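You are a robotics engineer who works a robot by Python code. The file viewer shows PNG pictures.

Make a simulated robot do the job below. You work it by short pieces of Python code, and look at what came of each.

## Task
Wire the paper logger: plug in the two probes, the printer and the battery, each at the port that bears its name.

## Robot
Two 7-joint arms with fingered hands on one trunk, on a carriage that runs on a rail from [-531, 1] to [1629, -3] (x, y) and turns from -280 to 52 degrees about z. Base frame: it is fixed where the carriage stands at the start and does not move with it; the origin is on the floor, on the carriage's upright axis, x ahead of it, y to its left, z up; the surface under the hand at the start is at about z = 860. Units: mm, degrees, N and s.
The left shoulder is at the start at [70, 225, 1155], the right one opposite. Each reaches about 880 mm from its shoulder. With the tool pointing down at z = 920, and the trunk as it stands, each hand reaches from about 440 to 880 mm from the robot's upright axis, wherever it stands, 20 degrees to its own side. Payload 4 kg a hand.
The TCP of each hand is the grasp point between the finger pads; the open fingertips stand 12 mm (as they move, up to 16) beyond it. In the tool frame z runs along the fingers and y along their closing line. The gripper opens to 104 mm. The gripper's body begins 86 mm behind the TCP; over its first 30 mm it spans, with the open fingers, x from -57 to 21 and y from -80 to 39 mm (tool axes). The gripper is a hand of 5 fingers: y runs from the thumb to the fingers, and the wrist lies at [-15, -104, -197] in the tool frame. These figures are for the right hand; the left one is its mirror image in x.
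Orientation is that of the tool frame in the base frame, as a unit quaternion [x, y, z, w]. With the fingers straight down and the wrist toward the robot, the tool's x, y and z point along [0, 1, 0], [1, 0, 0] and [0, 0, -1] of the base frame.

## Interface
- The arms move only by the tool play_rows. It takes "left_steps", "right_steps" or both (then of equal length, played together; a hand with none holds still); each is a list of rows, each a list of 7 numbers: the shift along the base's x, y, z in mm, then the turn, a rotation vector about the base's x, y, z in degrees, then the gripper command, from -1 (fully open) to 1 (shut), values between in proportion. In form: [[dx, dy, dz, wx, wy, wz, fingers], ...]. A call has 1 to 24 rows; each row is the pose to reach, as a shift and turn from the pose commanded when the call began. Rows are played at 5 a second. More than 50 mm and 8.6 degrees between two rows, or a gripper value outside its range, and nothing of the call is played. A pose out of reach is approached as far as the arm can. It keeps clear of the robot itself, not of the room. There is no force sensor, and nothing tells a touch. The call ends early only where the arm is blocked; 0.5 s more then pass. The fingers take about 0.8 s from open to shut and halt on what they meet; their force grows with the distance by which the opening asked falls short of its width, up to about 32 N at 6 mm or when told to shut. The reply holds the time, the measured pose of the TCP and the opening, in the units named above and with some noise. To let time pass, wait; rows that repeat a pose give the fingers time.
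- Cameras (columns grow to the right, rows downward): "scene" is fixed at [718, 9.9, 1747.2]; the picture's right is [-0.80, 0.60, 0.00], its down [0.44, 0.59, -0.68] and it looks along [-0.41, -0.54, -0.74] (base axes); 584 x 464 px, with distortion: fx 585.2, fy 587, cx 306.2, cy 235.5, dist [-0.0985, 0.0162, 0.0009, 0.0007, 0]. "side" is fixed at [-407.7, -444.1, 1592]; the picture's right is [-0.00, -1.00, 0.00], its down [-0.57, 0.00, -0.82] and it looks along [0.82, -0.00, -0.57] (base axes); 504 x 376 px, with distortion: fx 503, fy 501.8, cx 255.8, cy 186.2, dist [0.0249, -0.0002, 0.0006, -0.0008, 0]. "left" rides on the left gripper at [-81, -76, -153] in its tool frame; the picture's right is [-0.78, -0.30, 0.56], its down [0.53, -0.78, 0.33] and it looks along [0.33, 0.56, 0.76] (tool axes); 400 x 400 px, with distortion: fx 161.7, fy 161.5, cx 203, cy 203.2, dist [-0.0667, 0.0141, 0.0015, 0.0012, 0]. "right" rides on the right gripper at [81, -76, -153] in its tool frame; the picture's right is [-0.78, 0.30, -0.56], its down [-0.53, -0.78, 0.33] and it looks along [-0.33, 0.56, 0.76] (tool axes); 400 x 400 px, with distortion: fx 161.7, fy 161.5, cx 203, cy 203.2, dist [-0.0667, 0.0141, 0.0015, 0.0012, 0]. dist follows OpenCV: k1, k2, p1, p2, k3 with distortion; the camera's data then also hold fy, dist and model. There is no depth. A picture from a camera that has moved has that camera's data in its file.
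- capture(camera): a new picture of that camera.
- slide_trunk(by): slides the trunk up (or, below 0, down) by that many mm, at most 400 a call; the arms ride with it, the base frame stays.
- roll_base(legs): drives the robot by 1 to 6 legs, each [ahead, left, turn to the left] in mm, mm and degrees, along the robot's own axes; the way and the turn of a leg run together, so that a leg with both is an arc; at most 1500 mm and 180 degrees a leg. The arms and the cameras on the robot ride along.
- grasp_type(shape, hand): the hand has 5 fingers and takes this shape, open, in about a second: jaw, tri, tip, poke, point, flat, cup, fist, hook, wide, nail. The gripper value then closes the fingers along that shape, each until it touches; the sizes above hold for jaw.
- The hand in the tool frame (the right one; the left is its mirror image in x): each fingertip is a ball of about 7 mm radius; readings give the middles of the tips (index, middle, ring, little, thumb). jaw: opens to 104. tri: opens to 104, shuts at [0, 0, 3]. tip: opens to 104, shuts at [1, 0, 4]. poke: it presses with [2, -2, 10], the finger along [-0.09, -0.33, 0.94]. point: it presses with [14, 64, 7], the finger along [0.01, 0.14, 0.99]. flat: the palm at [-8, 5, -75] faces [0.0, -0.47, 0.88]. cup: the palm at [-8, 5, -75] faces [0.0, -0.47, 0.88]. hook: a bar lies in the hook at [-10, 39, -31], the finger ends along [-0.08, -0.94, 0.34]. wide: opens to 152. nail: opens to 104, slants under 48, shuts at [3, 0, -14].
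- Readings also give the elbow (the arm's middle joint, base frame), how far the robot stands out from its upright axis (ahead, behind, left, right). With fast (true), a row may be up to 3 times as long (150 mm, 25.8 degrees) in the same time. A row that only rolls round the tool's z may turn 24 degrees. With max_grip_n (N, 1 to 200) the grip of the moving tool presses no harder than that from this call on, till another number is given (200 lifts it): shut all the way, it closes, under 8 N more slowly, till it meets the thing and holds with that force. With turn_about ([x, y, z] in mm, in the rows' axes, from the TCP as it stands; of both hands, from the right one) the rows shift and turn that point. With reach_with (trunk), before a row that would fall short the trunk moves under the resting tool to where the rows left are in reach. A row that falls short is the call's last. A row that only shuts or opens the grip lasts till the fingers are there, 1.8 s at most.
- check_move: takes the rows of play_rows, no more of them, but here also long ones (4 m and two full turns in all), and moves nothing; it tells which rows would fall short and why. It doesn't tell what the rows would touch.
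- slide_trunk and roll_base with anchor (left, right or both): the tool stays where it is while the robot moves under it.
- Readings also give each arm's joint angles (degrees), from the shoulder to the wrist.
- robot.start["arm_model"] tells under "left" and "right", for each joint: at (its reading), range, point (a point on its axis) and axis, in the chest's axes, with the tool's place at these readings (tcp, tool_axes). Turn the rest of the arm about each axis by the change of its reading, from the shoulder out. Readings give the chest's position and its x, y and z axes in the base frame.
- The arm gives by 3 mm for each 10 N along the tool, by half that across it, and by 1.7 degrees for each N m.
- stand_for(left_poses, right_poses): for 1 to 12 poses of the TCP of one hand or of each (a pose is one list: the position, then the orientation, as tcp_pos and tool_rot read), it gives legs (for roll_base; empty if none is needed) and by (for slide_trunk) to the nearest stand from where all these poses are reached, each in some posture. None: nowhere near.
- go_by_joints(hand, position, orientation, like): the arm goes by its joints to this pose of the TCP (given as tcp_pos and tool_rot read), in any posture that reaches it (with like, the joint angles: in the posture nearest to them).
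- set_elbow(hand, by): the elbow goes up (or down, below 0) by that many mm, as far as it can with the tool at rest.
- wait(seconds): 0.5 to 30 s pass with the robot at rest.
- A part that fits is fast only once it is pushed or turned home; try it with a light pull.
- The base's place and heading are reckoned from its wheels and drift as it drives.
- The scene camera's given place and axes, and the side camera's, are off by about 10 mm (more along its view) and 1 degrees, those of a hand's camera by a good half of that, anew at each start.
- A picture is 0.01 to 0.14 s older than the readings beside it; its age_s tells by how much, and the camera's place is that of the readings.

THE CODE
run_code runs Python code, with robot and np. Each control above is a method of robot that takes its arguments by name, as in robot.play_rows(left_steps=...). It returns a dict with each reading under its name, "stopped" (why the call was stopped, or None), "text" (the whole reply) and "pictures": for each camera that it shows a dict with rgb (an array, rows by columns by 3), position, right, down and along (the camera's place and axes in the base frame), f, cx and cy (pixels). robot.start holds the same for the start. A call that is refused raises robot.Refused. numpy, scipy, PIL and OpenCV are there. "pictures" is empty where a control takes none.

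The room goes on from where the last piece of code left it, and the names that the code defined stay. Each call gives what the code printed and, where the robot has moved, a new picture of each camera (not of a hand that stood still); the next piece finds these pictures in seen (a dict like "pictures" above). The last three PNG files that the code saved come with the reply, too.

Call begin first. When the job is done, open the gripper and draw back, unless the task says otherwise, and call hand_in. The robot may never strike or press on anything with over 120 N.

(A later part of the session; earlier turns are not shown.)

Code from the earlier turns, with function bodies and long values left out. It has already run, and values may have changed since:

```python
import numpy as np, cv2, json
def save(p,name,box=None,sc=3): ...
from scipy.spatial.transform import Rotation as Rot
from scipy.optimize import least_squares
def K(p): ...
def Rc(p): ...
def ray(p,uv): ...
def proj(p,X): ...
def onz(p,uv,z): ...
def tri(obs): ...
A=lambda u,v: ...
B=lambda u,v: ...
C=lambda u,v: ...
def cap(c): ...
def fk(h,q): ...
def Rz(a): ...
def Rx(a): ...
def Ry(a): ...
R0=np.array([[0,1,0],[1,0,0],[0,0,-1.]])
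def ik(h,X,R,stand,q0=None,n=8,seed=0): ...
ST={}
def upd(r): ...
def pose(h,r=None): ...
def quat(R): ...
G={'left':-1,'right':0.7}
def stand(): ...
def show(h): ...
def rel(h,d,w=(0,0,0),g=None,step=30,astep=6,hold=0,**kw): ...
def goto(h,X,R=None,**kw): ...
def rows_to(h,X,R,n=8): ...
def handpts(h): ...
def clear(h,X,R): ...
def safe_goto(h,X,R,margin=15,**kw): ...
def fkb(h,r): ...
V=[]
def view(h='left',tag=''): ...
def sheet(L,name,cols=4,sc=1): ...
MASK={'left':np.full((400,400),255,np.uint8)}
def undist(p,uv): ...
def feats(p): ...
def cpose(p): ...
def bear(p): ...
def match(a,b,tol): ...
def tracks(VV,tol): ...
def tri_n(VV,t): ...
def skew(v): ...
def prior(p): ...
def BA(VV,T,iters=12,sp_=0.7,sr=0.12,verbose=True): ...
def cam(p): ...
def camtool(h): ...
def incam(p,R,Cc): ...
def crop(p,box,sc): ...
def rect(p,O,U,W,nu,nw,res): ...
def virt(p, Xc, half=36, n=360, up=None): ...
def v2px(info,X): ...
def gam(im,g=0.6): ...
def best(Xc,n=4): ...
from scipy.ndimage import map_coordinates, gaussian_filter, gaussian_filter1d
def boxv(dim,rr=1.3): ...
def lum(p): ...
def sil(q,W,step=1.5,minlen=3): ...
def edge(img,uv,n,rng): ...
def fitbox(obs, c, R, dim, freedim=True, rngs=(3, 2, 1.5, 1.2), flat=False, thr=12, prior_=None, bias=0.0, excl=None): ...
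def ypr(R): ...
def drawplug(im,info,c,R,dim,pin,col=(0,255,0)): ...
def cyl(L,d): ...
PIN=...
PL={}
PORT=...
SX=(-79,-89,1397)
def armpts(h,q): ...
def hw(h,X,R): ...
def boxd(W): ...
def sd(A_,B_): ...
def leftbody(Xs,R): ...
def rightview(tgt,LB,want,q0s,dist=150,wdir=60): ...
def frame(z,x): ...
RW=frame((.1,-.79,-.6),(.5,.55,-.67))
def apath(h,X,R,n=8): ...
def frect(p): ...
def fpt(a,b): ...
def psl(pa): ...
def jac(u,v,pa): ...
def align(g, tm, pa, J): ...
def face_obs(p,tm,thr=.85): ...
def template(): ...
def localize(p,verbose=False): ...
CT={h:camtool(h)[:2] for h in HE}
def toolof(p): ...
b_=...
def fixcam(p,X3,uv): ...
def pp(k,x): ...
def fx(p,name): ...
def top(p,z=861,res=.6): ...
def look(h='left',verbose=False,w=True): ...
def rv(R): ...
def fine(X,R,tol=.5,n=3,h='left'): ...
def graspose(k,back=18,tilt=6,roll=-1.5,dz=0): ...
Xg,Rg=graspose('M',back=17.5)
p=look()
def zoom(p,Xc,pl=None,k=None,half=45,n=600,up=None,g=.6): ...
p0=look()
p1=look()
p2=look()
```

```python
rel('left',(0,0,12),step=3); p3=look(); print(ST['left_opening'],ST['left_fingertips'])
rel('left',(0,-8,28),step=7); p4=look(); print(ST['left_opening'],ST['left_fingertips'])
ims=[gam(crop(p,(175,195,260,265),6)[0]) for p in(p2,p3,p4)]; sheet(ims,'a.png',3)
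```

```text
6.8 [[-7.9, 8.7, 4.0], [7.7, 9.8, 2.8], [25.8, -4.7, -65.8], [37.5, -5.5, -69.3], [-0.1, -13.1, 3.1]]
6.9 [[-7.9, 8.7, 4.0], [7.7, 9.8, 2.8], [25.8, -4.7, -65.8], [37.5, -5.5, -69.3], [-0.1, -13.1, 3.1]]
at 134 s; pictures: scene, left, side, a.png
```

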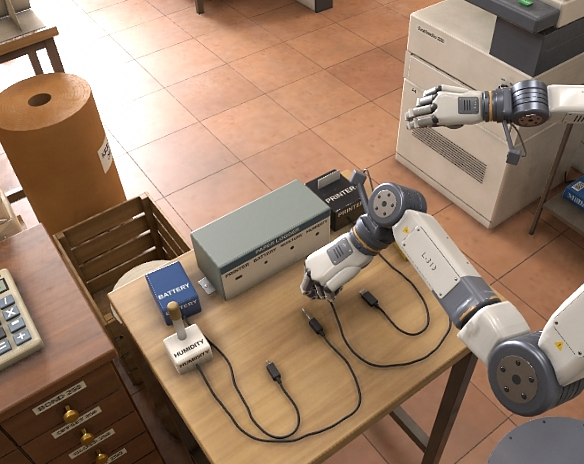

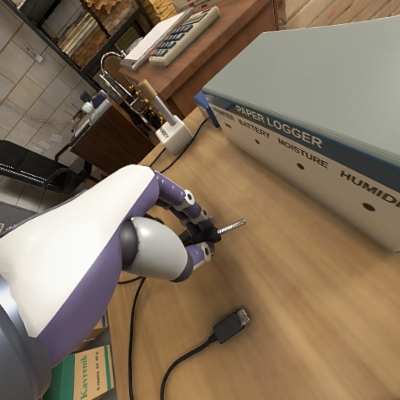

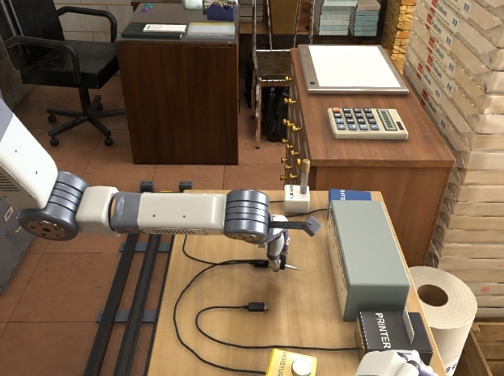

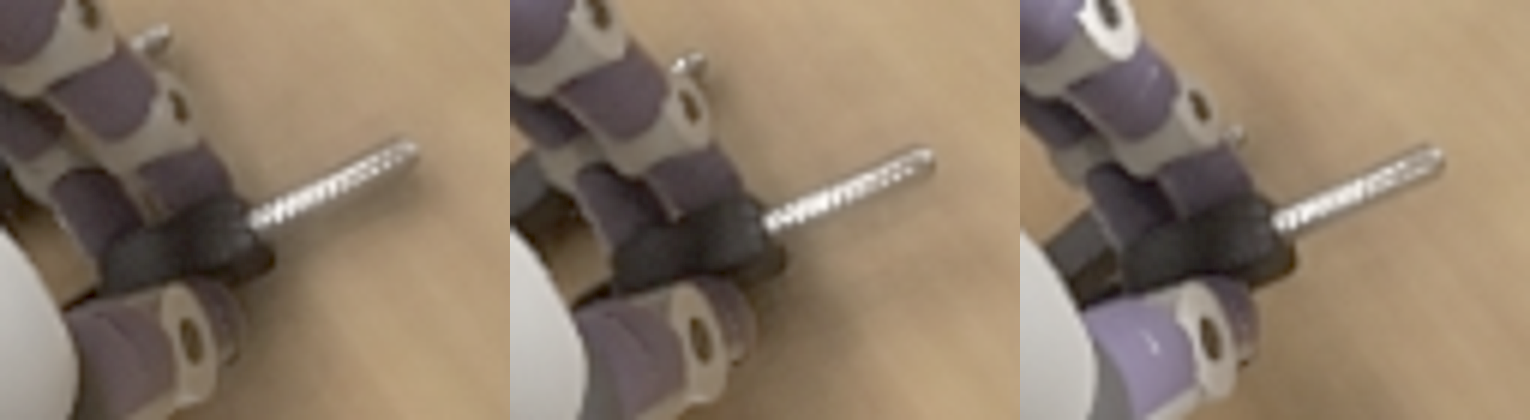

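```python
Rg0=Ry(-1.5)@Rx(-6)@R0
goto('left',(307,-533,918),Rg0,step=12,astep=3)
def tryright(X,R):
    a=apath('right',X,R); print('arm clearance',a,'hand',clear('right',np.array(X),R),'cam',np.array(X)+R@CT['right'][1])
    return a
for X_,R_ in [((110,-680,1020),Rz(8)@RW),((130,-690,1015),Rz(8)@RW),((100,-680,1000),Rz(8)@RW),((130,-680,1020),Rz(15)@RW)]: tryright(X_,R_)
```

```text
arm clearance (49, 143) hand (np.float64(55.6), 'prn', 2) cam [  46.8 -516.7 1022.4]
arm clearance (40, 132) hand (np.float64(50.6), 'prn', 2) cam [  66.8 -526.7 1017.4]
arm clearance (62, 129) hand (np.float64(35.6), 'prn', 2) cam [  36.8 -516.7 1002.4]
arm clearance (34, 142) hand (np.float64(55.6), 'prn', 2) cam [  47.4 -525.6 1022.4]
at 136 s; pictures: scene, left, side
```

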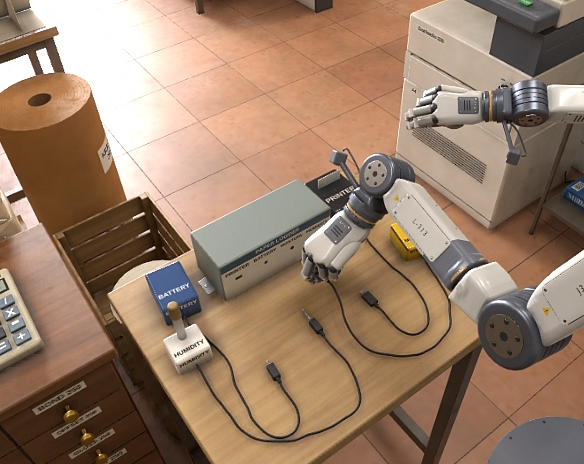

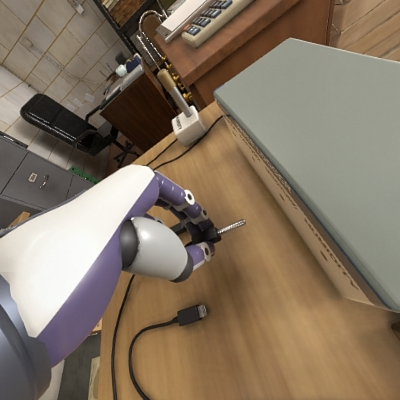

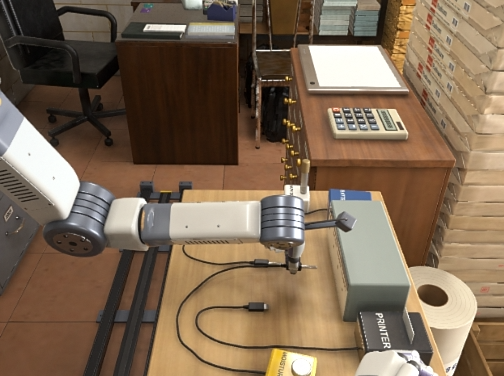

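```python
X_,R_=(135,-680,1000),Rz(10)@RW
a=tryright(X_,R_)
LB=leftbody([PORT['M']+[0,17,0]],Rg0); o=ik('right',X_,R_,SX,q0=np.array(ST['right_joint angles'])); print('final clearance',sd(np.vstack([hw('right',np.array(X_),R_),armpts('right',o[0][1])]),LB).min())
if a and a[0]>25: safe_goto('right',X_,R_,step=20)
pr=look('right',True); pl=look('left',True)
Xt,Rt=pl['tool']; c0=Xt+Rt@[-17.5,-2,6]
sheet([zoom(pr,c0),zoom(pl,c0)],'a.png',2)
```

```text
arm clearance (35, 117) hand (np.float64(35.6), 'prn', 2) cam [  66.1 -519.  1002.4]
final clearance 3.0983273264967295
right loc n 242 face 6 shift [0.34, 0.03, -1.24] sd [0.1, 0.09, 0.1]
left loc n 72 face 3 shift [-0.34, -0.75, -0.85] sd [0.06, 0.1, 0.25]
at 139 s; pictures: scene, right, side, a.png
```

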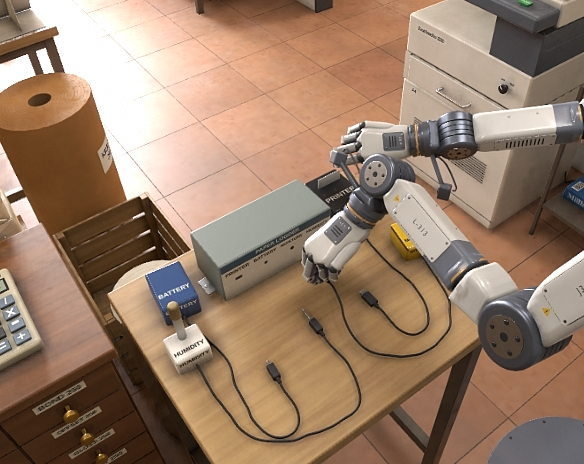

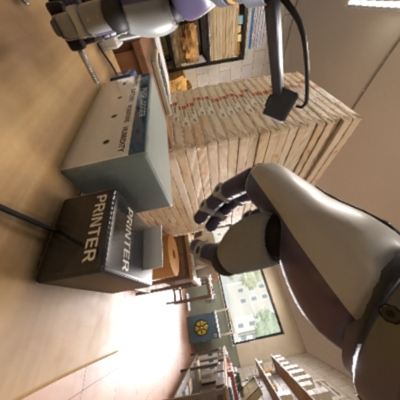

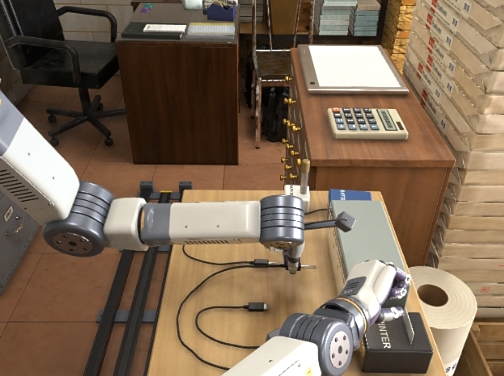

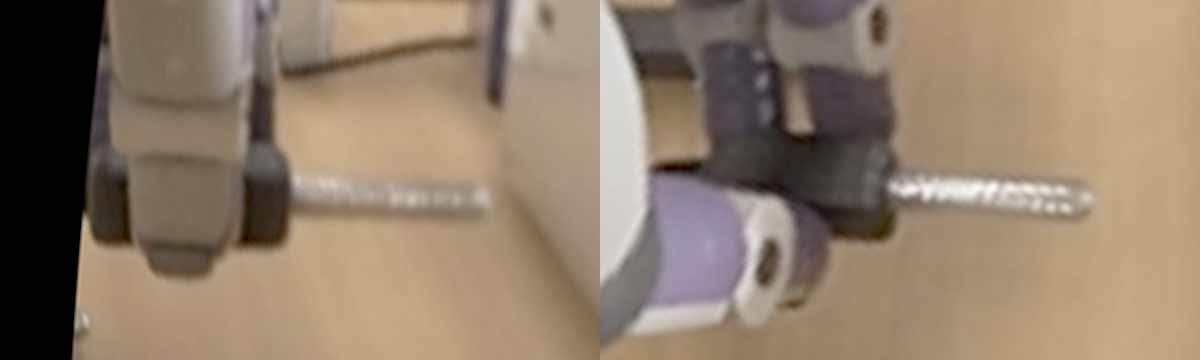

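```python
import matplotlib; matplotlib.use('Agg'); import matplotlib.pyplot as plt
def zpt(p,Xc,xy,half=45,n=600,up=None):
    _,(O,U,W,res,Cc)=virt(p,Xc,half,n,up); q=cam(p); return q,proj(q,O+U*xy[0]*res+W*xy[1]*res)[0]
b_,e1=tri([zpt(pr,c0,(292,191)),zpt(pl,c0,(289,187))]); t_,e2=tri([zpt(pr,c0,(492,201)),zpt(pl,c0,(498,201))])
print(b_,e1,t_,e2,np.linalg.norm(t_-b_))
def axframe(a):
    a=a/np.linalg.norm(a); y=np.cross([0,0,1],a);y/=np.linalg.norm(y); return np.c_[a,y,np.cross(a,y)]
def profiles(p,c,R,segs=((3,12),(10,19),(17,26))):
    q=cam(p); d=c+R[:,0]*15-q['position']; W=np.cross(d,R[:,0]); W/=np.linalg.norm(W)
    im,ok,_,_=rect(p,c-W*8,R[:,0],W,340,161,.1); return [im[:,a*10:b*10].mean(1) for a,b in segs],W,im
fig,ax=plt.subplots(2,4,figsize=(16,7)); Rp=axframe(t_-b_); print(ypr(Rp))
for i,p in enumerate((pr,pl)):
    pf,W,im=profiles(p,b_,Rp); ax[i,3].imshow(np.clip(im/255,0,1)**.7,extent=(0,34,8,-8))
    for j,x in enumerate(pf):
        for ch,col in enumerate('rgb'): ax[i,j].plot(np.arange(161)*.1-8,x[:,ch],col)
        ax[i,j].plot(np.arange(161)*.1-8,200*x[:,2]/x[:,0],'k'); ax[i,j].grid(); ax[i,j].axvline(-3.17);ax[i,j].axvline(3.17)
plt.tight_layout();plt.savefig('a.png',dpi=90);plt.close()
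```

```text
Traceback (most recent call last):
  File "code32", line 2, in <module>
    import matplotlib; matplotlib.use('Agg'); import matplotlib.pyplot as plt
    ^^^^^^^^^^^^^^^^^
ModuleNotFoundError: No module named 'matplotlib'
at 139 s; pictures: none, as the robot has not moved
```

```python
def zpt(p,Xc,xy,half=45,n=600,up=None):
    _,(O,U,W,res,Cc)=virt(p,Xc,half,n,up); q=cam(p); return q,proj(q,O+U*xy[0]*res+W*xy[1]*res)[0]
b_,e1=tri([zpt(pr,c0,(292,191)),zpt(pl,c0,(289,187))]); t_,e2=tri([zpt(pr,c0,(492,201)),zpt(pl,c0,(498,201))])
print(b_,e1,t_,e2,np.linalg.norm(t_-b_))
def axframe(a):
    a=a/np.linalg.norm(a); y=np.cross([0,0,1],a);y/=np.linalg.norm(y); return np.c_[a,y,np.cross(a,y)]
def profiles(p,c,R,segs=((3,12),(10,19),(17,26))):
    q=cam(p); d=c+R[:,0]*15-q['position']; W=np.cross(d,R[:,0]); W/=np.linalg.norm(W)
    im,ok,_,_=rect(p,c-W*8,R[:,0],W,340,161,.1); return [im[:,a*10:b*10].mean(1) for a,b in segs],W,im
def profplot(ps,c,R,rad=3.17,**kw):
    rows=[]
    for p in ps:
        pf,W,im=profiles(p,c,R,**kw); row=[]
        for x in pf:
            g=np.full((322,300,3),255,np.uint8)
            for t in range(-8,9): cv2.line(g,(0,160+20*t),(300,160+20*t),(220,220,220))
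            for t in(-rad,rad): cv2.line(g,(0,int(160+20*t)),(300,int(160+20*t)),(255,150,0))
            for v,col in((x[:,0],(255,0,0)),(x[:,1],(0,160,0)),(x[:,2],(0,0,255)),(250*x[:,2]/x[:,0],(0,0,0))):
                cv2.polylines(g,[np.c_[v,np.arange(161)*2].astype(np.int32)],False,col,1,cv2.LINE_AA)
            row.append(g)
        im=np.ascontiguousarray(gam(cv2.resize(np.clip(im,0,255).astype(np.uint8),(680,322)),.7))
        for t in(-rad,rad):
            for x in range(0,680,40): cv2.line(im,(x,int(160+20*t)),(x+8,int(160+20*t)),(255,0,0))
        rows.append(np.hstack(row+[im]))
    return np.vstack(rows)
Rp=axframe(t_-b_); print(ypr(Rp)); save(profplot((pr,pl),b_,Rp),'a.png',sc=1)
```

```text
[ 303.1 -548.3  914. ] [[-0.1, -0.5], [0.4, -0.0]] [ 301.7 -579.1  912.7] [[0.0, 0.0], [-0.0, 0.0]] 30.86272316218202
[-2.58, -2.44, 0.0]
at 139 s; pictures: a.png
```

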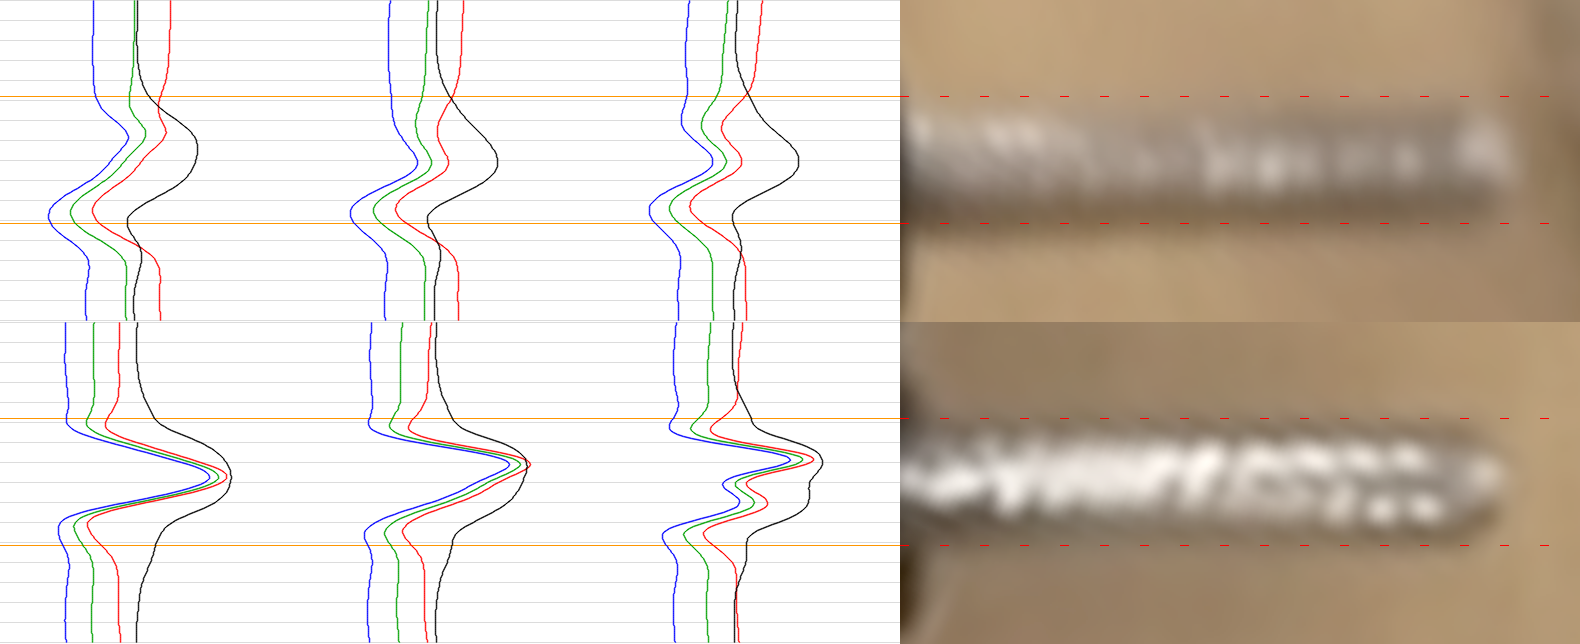

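```python
def pinfit(ps,c,R,L=30.5,rad=3.17,segs=None,verbose=True,angw=0.0,rng=1.4,its=3):
    segs=segs or ((3,10),(8,15),(13,20),(18,26)); c=np.array(c,float); R=R.copy()
    for it in range(its):
        A_=[];b=[];info=[]
        for p in ps:
            pf,W,_=profiles(p,c,R,segs); t=np.arange(161)*.1-8; wy,wz=W@R[:,1],W@R[:,2]; o=[]
            for (a0,a1),x in zip(segs,pf):
                g=gaussian_filter1d(x[:,0],2,order=1)*10; r_=rad(W,R) if callable(rad) else rad
                sh=np.arange(-rng,rng+.01,.05); sc=np.sqrt(np.maximum(.2,np.interp(sh+r_+.1,t,g)))+np.sqrt(np.maximum(.2,-np.interp(sh-r_-.1,t,g))); s0=sh[sc.argmax()]
                m1=abs(t-s0-r_)<.9; m2=abs(t-s0+r_)<.9; e1=t[m1][g[m1].argmax()]; e2=t[m2][g[m2].argmin()]
                m=(a0+a1)/2; A_.append([wy,wz,wy*m/30,wz*m/30]); b.append((e1+e2)/2); o.append((round((e1+e2)/2,2),round(e1-e2,1)))
            info.append(np.array(o).tolist())
        A_=np.array(A_);b=np.array(b)
        x=least_squares(lambda x:np.r_[A_@x-b,x[:2]*.02,x[2:]*(.02+angw)],np.zeros(4),loss='soft_l1',f_scale=.15).x
        c=c+R[:,1]*x[0]+R[:,2]*x[1]; R=R@Rot.from_rotvec([0,-x[3]/30,x[2]/30]).as_matrix()
    if verbose: print('pin base',c.round(2).tolist(),'tip',(c+R[:,0]*L).round(2).tolist(),'ypr',ypr(R),info)
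    return c,R
c,R=pinfit((pr,pl),b_,Rp)
def inhand(p,c,R): Xt,Rt=p['tool']; return Rt.T@(c-Xt),Rt.T@R
def held(p): Xt,Rt=p['tool']; return Xt+Rt@IH[0],Rt@IH[1]
IH=inhand(pl,c,R); print(IH[0])
RPORT=Rz(-90-.18); AX=RPORT[:,0]
def align_to(p,c,R,k,gap,L,roll=False,off=(0,0,0),**kw):
    # move so that the pin tip is `gap` before the port, on its axis
    Xt,Rt=p['tool']
    if roll: dR=RPORT@R.T
    else:
        v=np.cross(R[:,0],AX); dR=Rot.from_rotvec(v/max(1e-9,np.linalg.norm(v))*np.arcsin(np.linalg.norm(v))).as_matrix()
    cn=PORT[k]-AX*(gap+L)+off; Xn=cn+dR@(Xt-c); print('move',(Xn-Xt).round(2).tolist(),rv(dR).round(2).tolist())
    return rel('left',Xn-Xt,rv(dR),**kw)
X_,R_=(100,-690,992),Rz(10)@RW
o=ik('right',X_,R_,SX,q0=np.array(ST['right_joint angles'])); print('final clearance',sd(np.vstack([hw('right',np.array(X_),R_),armpts('right',o[0][1])]),LB).min())
safe_goto('right',X_,R_,step=20)
align_to(pl,c,R,'M',10,30.5,step=8,astep=2)
def measure(k,L=30.5,**kw):
    global pr,pl
    pr=look('right',True); pl=look('left',True,w=False); c,R=held(pl); print('predicted tip-port',(c+R[:,0]*L-PORT[k]).round(2).tolist(),ypr(R))
    c,R=pinfit((pr,pl),c,R,L,**kw); print('measured  tip-port',(c+R[:,0]*L-PORT[k]).round(2).tolist(),ypr(R),'open',ST['left_opening']); return c,R
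c,R=measure('M'); save(profplot((pr,pl),c,R),'a.png',sc=1)
```

```text
pin base [303.57, -548.32, 913.61] tip [301.92, -578.73, 912.0] ypr [-3.12, -3.02, -0.02] [[[-0.1, 7.6], [0.2, 6.6], [0.0, 6.4], [0.0, 6.2]], [[0.05, 6.7], [-0.1, 6.6], [0.0, 6.4], [0.05, 6.5]]]
[-15.8  -2.3   7.5]
final clearance 37.34718975859893
move [2.92, -31.5, -6.12] [-3.02, 0.01, 2.93]
right loc n 254 face 4 shift [0.91, -0.21, -0.46] sd [0.18, 0.11, 0.13]
left loc n 69 face 0 shift [-0.17, -0.75, -0.35] sd [0.52, 0.3, 0.33]
predicted tip-port [-0.8, 10.31, -0.79] [-0.37, -0.04, -0.14]
pin base [307.24, -579.95, 905.99] tip [305.39, -610.21, 909.41] ypr [-3.49, 6.44, 0.02] [[[1.0, 4.6], [-0.55, 7.3], [-0.4, 7.8], [0.3, 6.6]], [[0.05, 6.5], [-0.15, 6.7], [0.0, 6.6], [-0.05, 6.5]]]
measured  tip-port [-1.82, 10.49, 1.05] [-3.49, 6.44, 0.02] open 6.0
at 142 s; pictures: scene, right, left, side, a.png
```

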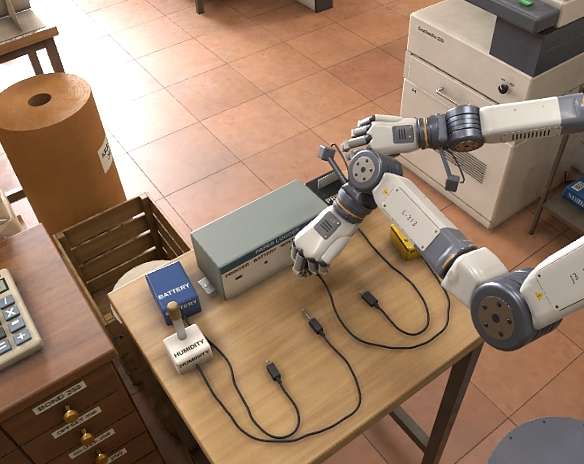

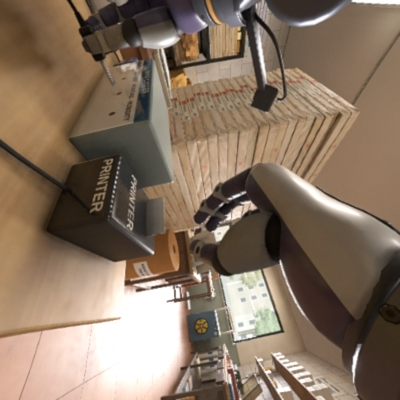

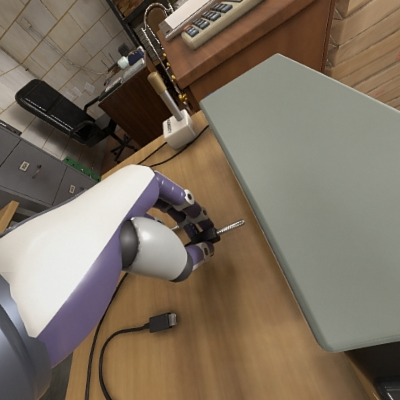

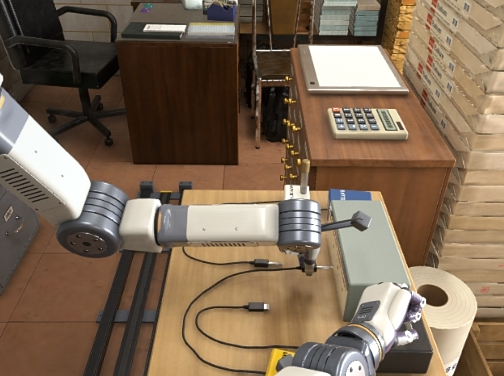

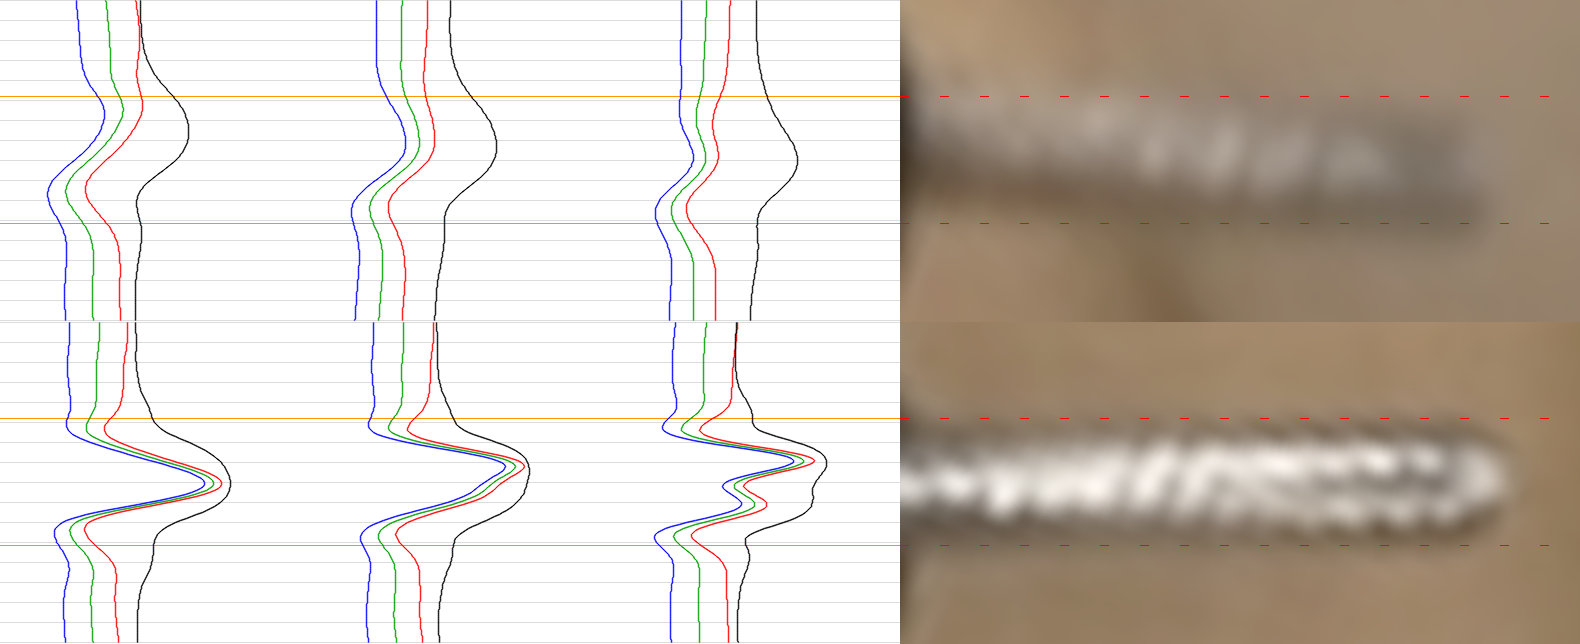

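```python
print(ST['left_fingertips'])
cp,Rp=held(pl); DIM=np.array([29,13,12.])
ims=[gam(crop(p,(180,200,255,260),7)[0]) for p in(p3,p4,pl)]; sheet(ims,'a.png',3)
sheet([zoom(pr,cp),zoom(pr,cp,(cp,Rp,DIM),'M'),zoom(pl,cp),zoom(pl,cp,(cp,Rp,DIM),'M')],'b.png',2)
save(profplot((pr,pl),cp,Rp),'c.png',sc=1)
```

```text
[[-7.9, 8.7, 4.0], [10.6, 9.4, 3.2], [25.8, -4.7, -65.8], [37.5, -5.5, -69.3], [1.1, -13.2, 2.6]]
at 142 s; pictures: a.png, b.png, c.png
```

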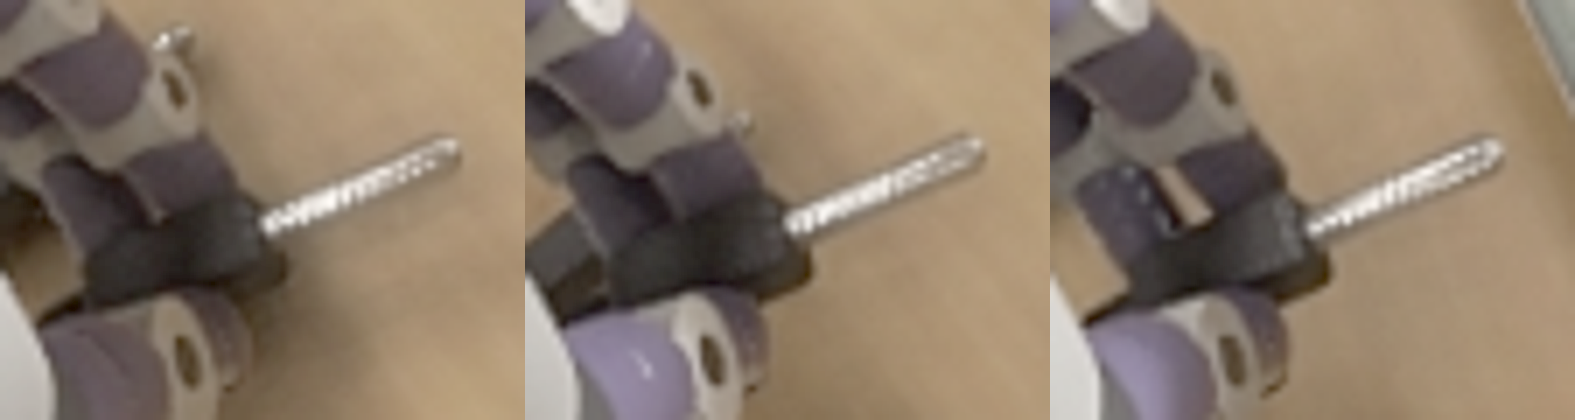

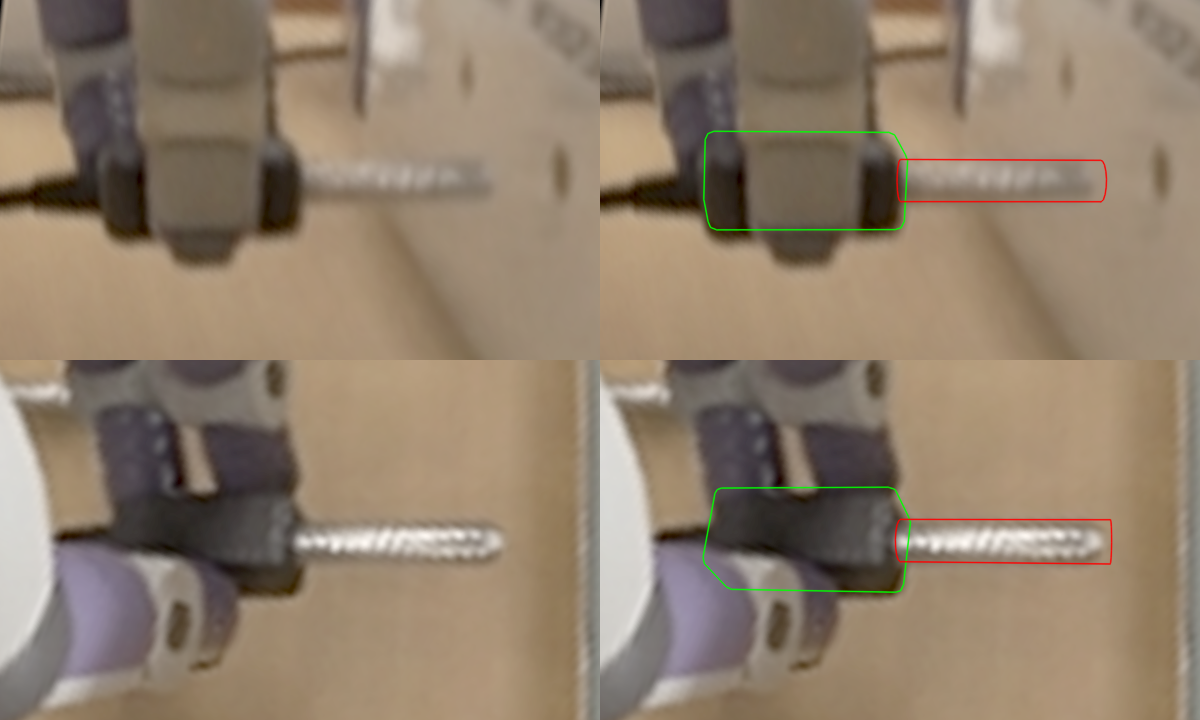

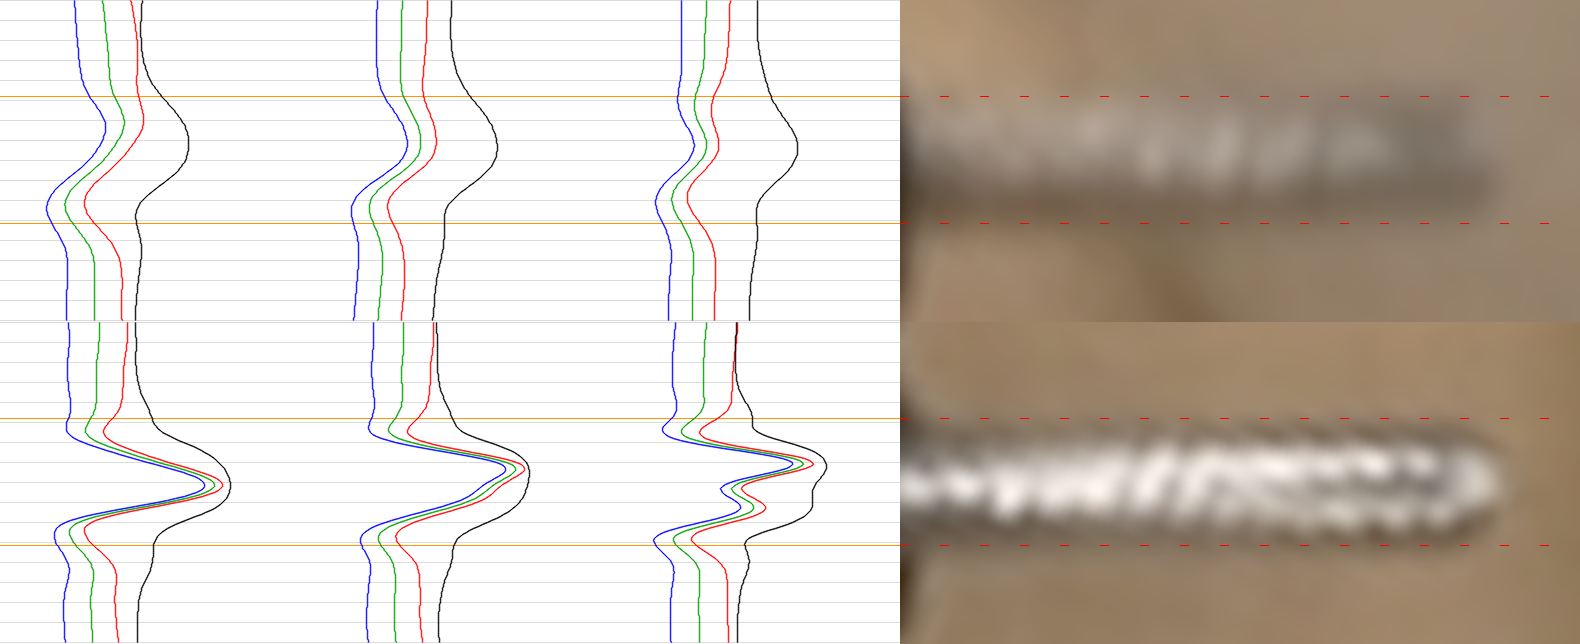

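```python
# logger top: params x0,x1,y0(back),y1(front),ztop,r ; yaw fixed by the face
RL=Rz(-.18); OL=np.array([337,-620.8,0.])
def topedge(e,t,par,Cc):
    x0,x1,y0,y1,zt,r=par; cs=np.array([[x0+r,y1-r],[x1-r,y1-r],[x1-r,y0+r],[x0+r,y0+r]])
    a=np.r_[cs[e],zt-r];b=np.r_[cs[(e+1)%4],zt-r]; Pp=(a[None]*(1-t[:,None])+b[None]*t[:,None])@RL.T+OL
    u=RL@(b-a);u/=np.linalg.norm(u); out=RL@np.array([[0,1,0],[1,0,0],[0,-1,0],[-1,0,0.]][e])
    d=Pp[0]-Cc; d-=u*(d@u); n=np.cross(u,d); n/=np.linalg.norm(n); n*=np.sign(n@(out+[0,0,1]))
    return Pp+r*n,n,(d@out>2)
def topobs(p,par,rng=2):
    q=cam(p); S=[]; img=p['rgb'].astype(float)@[-.45,.45,.6]
    for e in range(4):
        t=np.linspace(.06,.94,60 if e in(0,2) else 30); Pp,n,ok=topedge(e,t,par,q['position'])
        if not ok: continue
        c=(Pp-q['position'])@Rc(q).T; uv=proj(q,Pp); g=(c[:,2]>20)&(abs(c[:,:2]).max(1)<1.45*c[:,2])&(uv.min(1)>6)&(uv.max(1)<393)
        if g.sum()<4: continue
        t,Pp,uv=t[g],Pp[g],uv[g]; u=Pp[-1]-Pp[0];u/=np.linalg.norm(u); tg=proj(q,Pp+u*.5)-uv; nn=np.c_[-tg[:,1],tg[:,0]]; nn/=np.linalg.norm(nn,axis=1,keepdims=True); nn*=np.sign(((proj(q,Pp+n*.5)-uv)*nn).sum(1))[:,None]
        off,st,ok=edge(-img,uv,nn,rng); ok&=(st>9)&(MASK[p['h']][uv[:,1].astype(int),uv[:,0].astype(int)]>0)
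        if ok.sum()>3: S.append((e,t[ok],nn[ok],(uv+off[:,None]*nn)[ok]))
    return S
def topres(q,S,par): return [((proj(q,topedge(e,t,par,q['position'])[0])-m)*n).sum(1) for e,t,n,m in S]
par=np.array([-124,124,-102,0,958.5,3.]); VL=V[:23]+[p3,p4]
for rng in(6,4,2,1.5):
    SS=[(cam(p),topobs(p,par,rng)) for p in VL]
    o=least_squares(lambda x:np.concatenate([r for q,S in SS for r in topres(q,S,x)]+[[(x[5]-3)*.1]]),par,loss='cauchy',f_scale=.3*rng); par=o.x
    print(par.round(2).tolist(),np.median(abs(o.fun)).round(3),len(o.fun))
TOP=par
for i,(q,S) in enumerate(SS): print(i,q['position'],{s_[0]:(len(r),round(float(np.median(r)),2),round(float(np.median(abs(r-np.median(r)))),2)) for s_,r in zip(S,topres(q,S,par))})
S=topobs(pl,TOP,2); print('now',cam(pl)['position'],{s_[0]:(len(r),round(float(np.median(r)),2)) for s_,r in zip(S,topres(cam(pl),S,par))})
```

```text
[-121.68, 122.45, -107.46, -2.08, 957.45, -1.32] 0.165 1302
[-121.54, 122.48, -107.58, -2.03, 957.58, -0.87] 0.141 1381
[-121.44, 122.41, -107.62, -1.96, 957.59, -0.79] 0.11 1349
[-121.42, 122.45, -107.67, -1.98, 957.62, -0.65] 0.106 1349
0 [ 352.5 -473.9 1115.8] {1: (25, 0.19, 0.5)}
1 [ 373.  -520.8 1061.8] {1: (9, -0.61, 0.0)}
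2 [ 312.3 -493.4 1068.8] {1: (30, -0.11, 0.05)}
3 [ 241.5 -493.1 1069.7] {1: (28, -0.0, 0.0), 2: (17, -0.09, 0.1)}
4 [ 183.  -502.5 1068.3] {1: (30, 0.0, 0.0), 2: (36, 0.0, 0.1)}
5 [ 181.9 -507.1 1053.6] {}
6 [ 250.8 -506.9 1052.8] {}
7 [ 333.6 -496.1 1052.2] {}
8 [ 404.1 -493.7 1050.4] {}
9 [ 369.6 -489.  1076.6] {1: (30, -0.11, 0.3), 2: (23, 0.0, 0.1)}
10 [ 288.4 -505.7 1074.2] {1: (30, -0.01, 0.1), 2: (44, -0.1, 0.1)}
11 [ 220.7 -509.6 1070.8] {1: (30, -0.0, 0.0), 2: (60, 0.0, 0.1), 3: (30, -0.03, 0.1)}
12 [ 222.8 -485.5 1078. ] {1: (28, -0.1, 0.1), 2: (58, -0.2, 0.1), 3: (28, 0.17, 0.1)}
13 [ 303.2 -487.6 1078.9] {1: (30, 0.04, 0.05), 2: (41, -0.1, 0.1), 3: (6, 0.05, 0.1)}
14 [ 312.4 -424.4 1042.1] {2: (40, -0.09, 0.1), 3: (30, 0.05, 0.21)}
15 [ 242.1 -422.4 1042.5] {2: (42, -0.09, 0.1), 3: (17, -0.14, 0.1)}
16 [ 272.8 -489.7 1112. ] {1: (30, -0.01, 0.1), 2: (46, -0.1, 0.1)}
17 [ 352.6 -499.9 1083.6] {1: (28, -0.01, 0.15), 2: (21, -0.1, 0.0)}
18 [ 353.3 -611.8 1067.8] {1: (26, 0.09, 0.1), 2: (8, 0.3, 0.0)}
19 [ 293.5 -635.  1058.3] {0: (48, -0.05, 0.31), 1: (28, 0.14, 0.05), 2: (23, 0.11, 0.1)}
20 [ 233.4 -637.8 1057.5] {0: (55, 0.45, 0.22), 1: (30, 0.2, 0.0), 2: (40, -0.19, 0.05)}
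21 [ 168.6 -609.6 1066.1] {1: (30, 0.1, 0.0), 2: (58, 0.1, 0.1)}
22 [ 270.2 -485.6 1151.8] {1: (28, -0.01, 0.1), 2: (16, -0.1, 0.0)}
23 [ 235.  -537.1 1025.7] {1: (28, 0.01, 0.05)}
24 [ 235.9 -545.2 1052.3] {1: (30, 0.1, 0.05), 2: (33, 0.21, 0.1)}
now [ 239.8 -619.8 1058. ] {1: (30, 0.1), 2: (37, 0.4)}
at 142 s; pictures: none, as the robot has not moved
```

```python
def topov(p,box=(180,30,400,400),sc=3):
    im,f=crop(p,box,sc); im=np.ascontiguousarray(gam(im,.8)); q=cam(p)
    for e in range(4):
        Pp,n,ok=topedge(e,np.linspace(0,1,25),TOP,q['position']); c=(Pp-q['position'])@Rc(q).T
        for uv,cc in zip(proj(q,Pp),c):
            if cc[2]>10 and abs(cc[:2]).max()<1.6*cc[2]: cv2.circle(im,tuple(f(uv).round().astype(int)),2,(255,0,0) if ok else (0,0,255),-1)
    return im
sheet([topov(pl),topov(V[20])],'a.png',2)
```

```text
at 142 s; pictures: a.png
```

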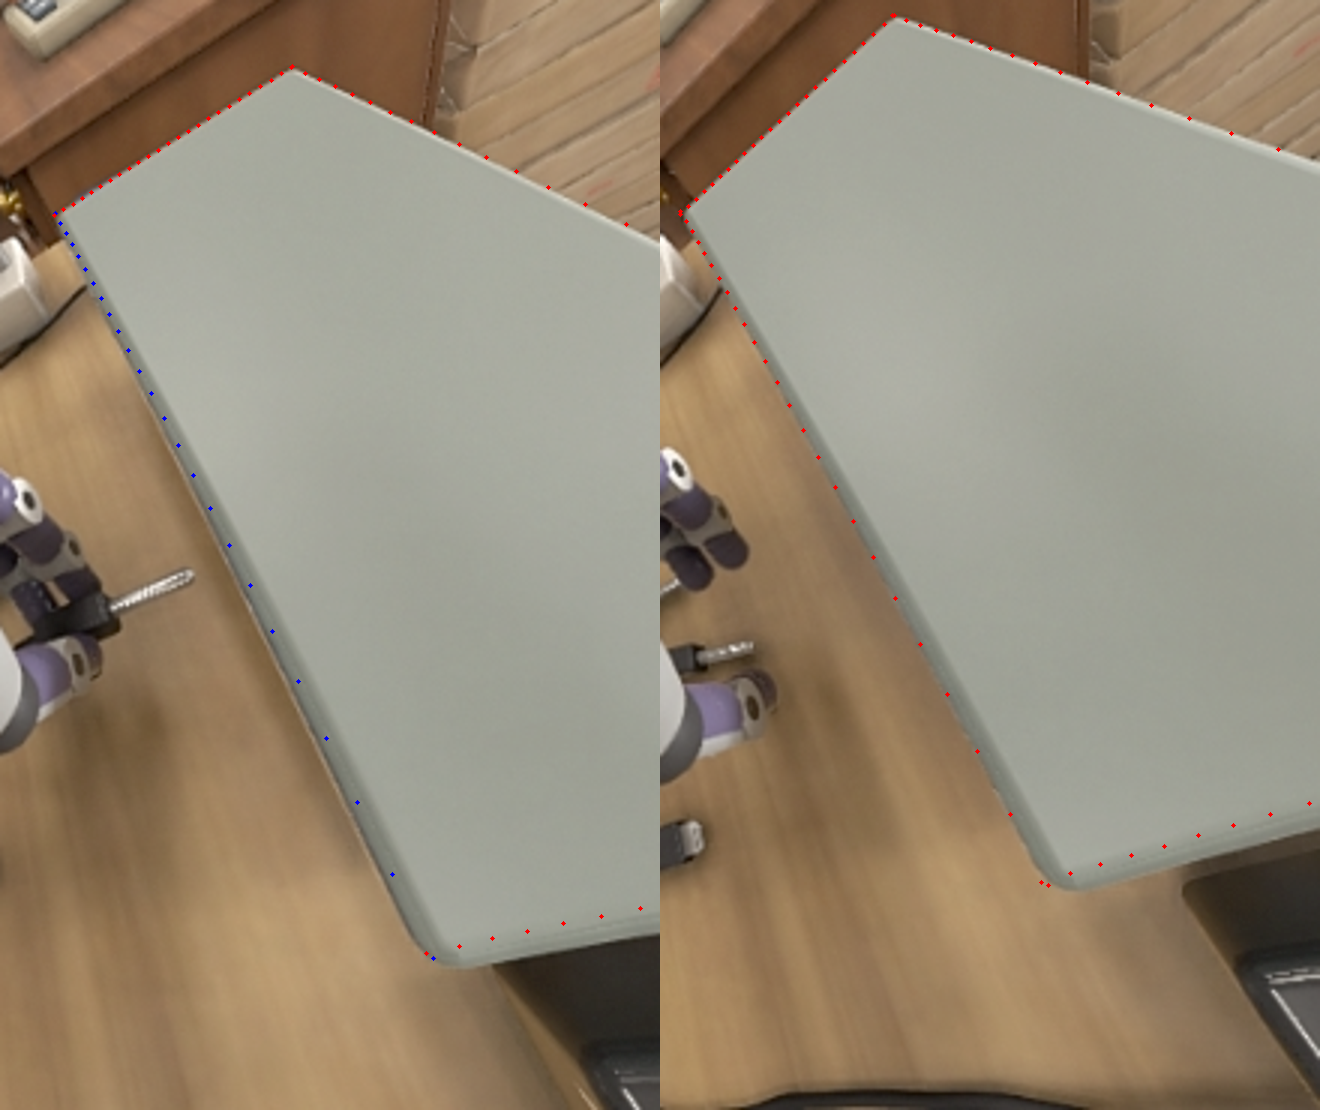

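```python
par=np.array([-123.4,124.3,-109.5,-.3,959.2,4.]); VL=V[:23]+[p3,p4]
for it,rng in enumerate((3,2,1.5,1.5)):
    SS=[(cam(p),topobs(p,par,rng)) for p in VL]
    o=least_squares(lambda x:np.concatenate([r for q,S in SS for r in topres(q,S,x)]+[[(x[5]-4)*(3 if it<1 else .1)]]),par,loss='cauchy',f_scale=.4*rng); par=o.x
    print(par.round(2).tolist(),np.median(abs(o.fun)).round(3),len(o.fun))
TOP=par
for i,(q,S) in enumerate(SS):
    if S: print(i,q['position'],{s_[0]:(len(r),round(float(np.median(r)),2),round(float(np.median(abs(r-np.median(r)))),2)) for s_,r in zip(S,topres(q,S,par))})
S=topobs(pl,TOP,3); print('now',cam(pl)['position'],{s_[0]:(len(r),round(float(np.median(r)),2)) for s_,r in zip(S,topres(cam(pl),S,par))})
sheet([topov(pl),topov(V[20])],'a.png',2)
```

```text
[-121.54, 122.44, -107.54, -1.97, 957.59, -0.9] 0.14 1382
[-121.45, 122.41, -107.59, -1.96, 957.58, -0.86] 0.116 1348
[-121.42, 122.46, -107.67, -1.97, 957.62, -0.65] 0.106 1351
[-121.42, 122.44, -107.64, -1.97, 957.62, -0.71] 0.101 1349
0 [ 352.5 -473.9 1115.8] {1: (25, 0.2, 0.5)}
1 [ 373.  -520.8 1061.8] {1: (9, -0.6, 0.0)}
2 [ 312.3 -493.4 1068.8] {1: (30, -0.1, 0.05)}
3 [ 241.5 -493.1 1069.7] {1: (28, 0.0, 0.0), 2: (17, -0.1, 0.1)}
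4 [ 183.  -502.5 1068.3] {1: (30, 0.0, 0.0), 2: (36, 0.0, 0.1)}
9 [ 369.6 -489.  1076.6] {1: (30, -0.1, 0.3), 2: (23, 0.0, 0.1)}
10 [ 288.4 -505.7 1074.2] {1: (30, 0.0, 0.1), 2: (44, -0.1, 0.1)}
11 [ 220.7 -509.6 1070.8] {1: (30, 0.0, 0.0), 2: (60, 0.0, 0.1), 3: (30, -0.05, 0.05)}
12 [ 222.8 -485.5 1078. ] {1: (29, -0.1, 0.1), 2: (58, -0.2, 0.1), 3: (28, 0.1, 0.1)}
13 [ 303.2 -487.6 1078.9] {1: (30, 0.05, 0.05), 2: (41, -0.1, 0.1), 3: (4, -0.07, 0.15)}
14 [ 312.4 -424.4 1042.1] {2: (40, -0.1, 0.1), 3: (30, 0.02, 0.3)}
15 [ 242.1 -422.4 1042.5] {2: (42, -0.1, 0.1), 3: (17, -0.09, 0.1)}
16 [ 272.8 -489.7 1112. ] {1: (30, 0.0, 0.1), 2: (46, -0.1, 0.1)}
17 [ 352.6 -499.9 1083.6] {1: (28, -0.0, 0.15), 2: (21, -0.1, 0.0)}
18 [ 353.3 -611.8 1067.8] {1: (26, 0.1, 0.1), 2: (8, 0.3, 0.0)}
19 [ 293.5 -635.  1058.3] {0: (48, 0.0, 0.35), 1: (28, 0.1, 0.1), 2: (23, 0.1, 0.1)}
20 [ 233.4 -637.8 1057.5] {0: (56, 0.4, 0.3), 1: (30, 0.2, 0.0), 2: (40, -0.2, 0.05)}
21 [ 168.6 -609.6 1066.1] {1: (30, 0.2, 0.0), 2: (58, 0.1, 0.1)}
22 [ 270.2 -485.6 1151.8] {1: (28, -0.0, 0.1), 2: (16, -0.1, 0.0)}
23 [ 235.  -537.1 1025.7] {1: (28, 0.0, 0.0)}
24 [ 235.9 -545.2 1052.3] {1: (30, 0.1, 0.05), 2: (33, 0.2, 0.1)}
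now [ 239.8 -619.8 1058. ] {1: (30, 0.1), 2: (37, 0.4)}
at 142 s; pictures: a.png
```

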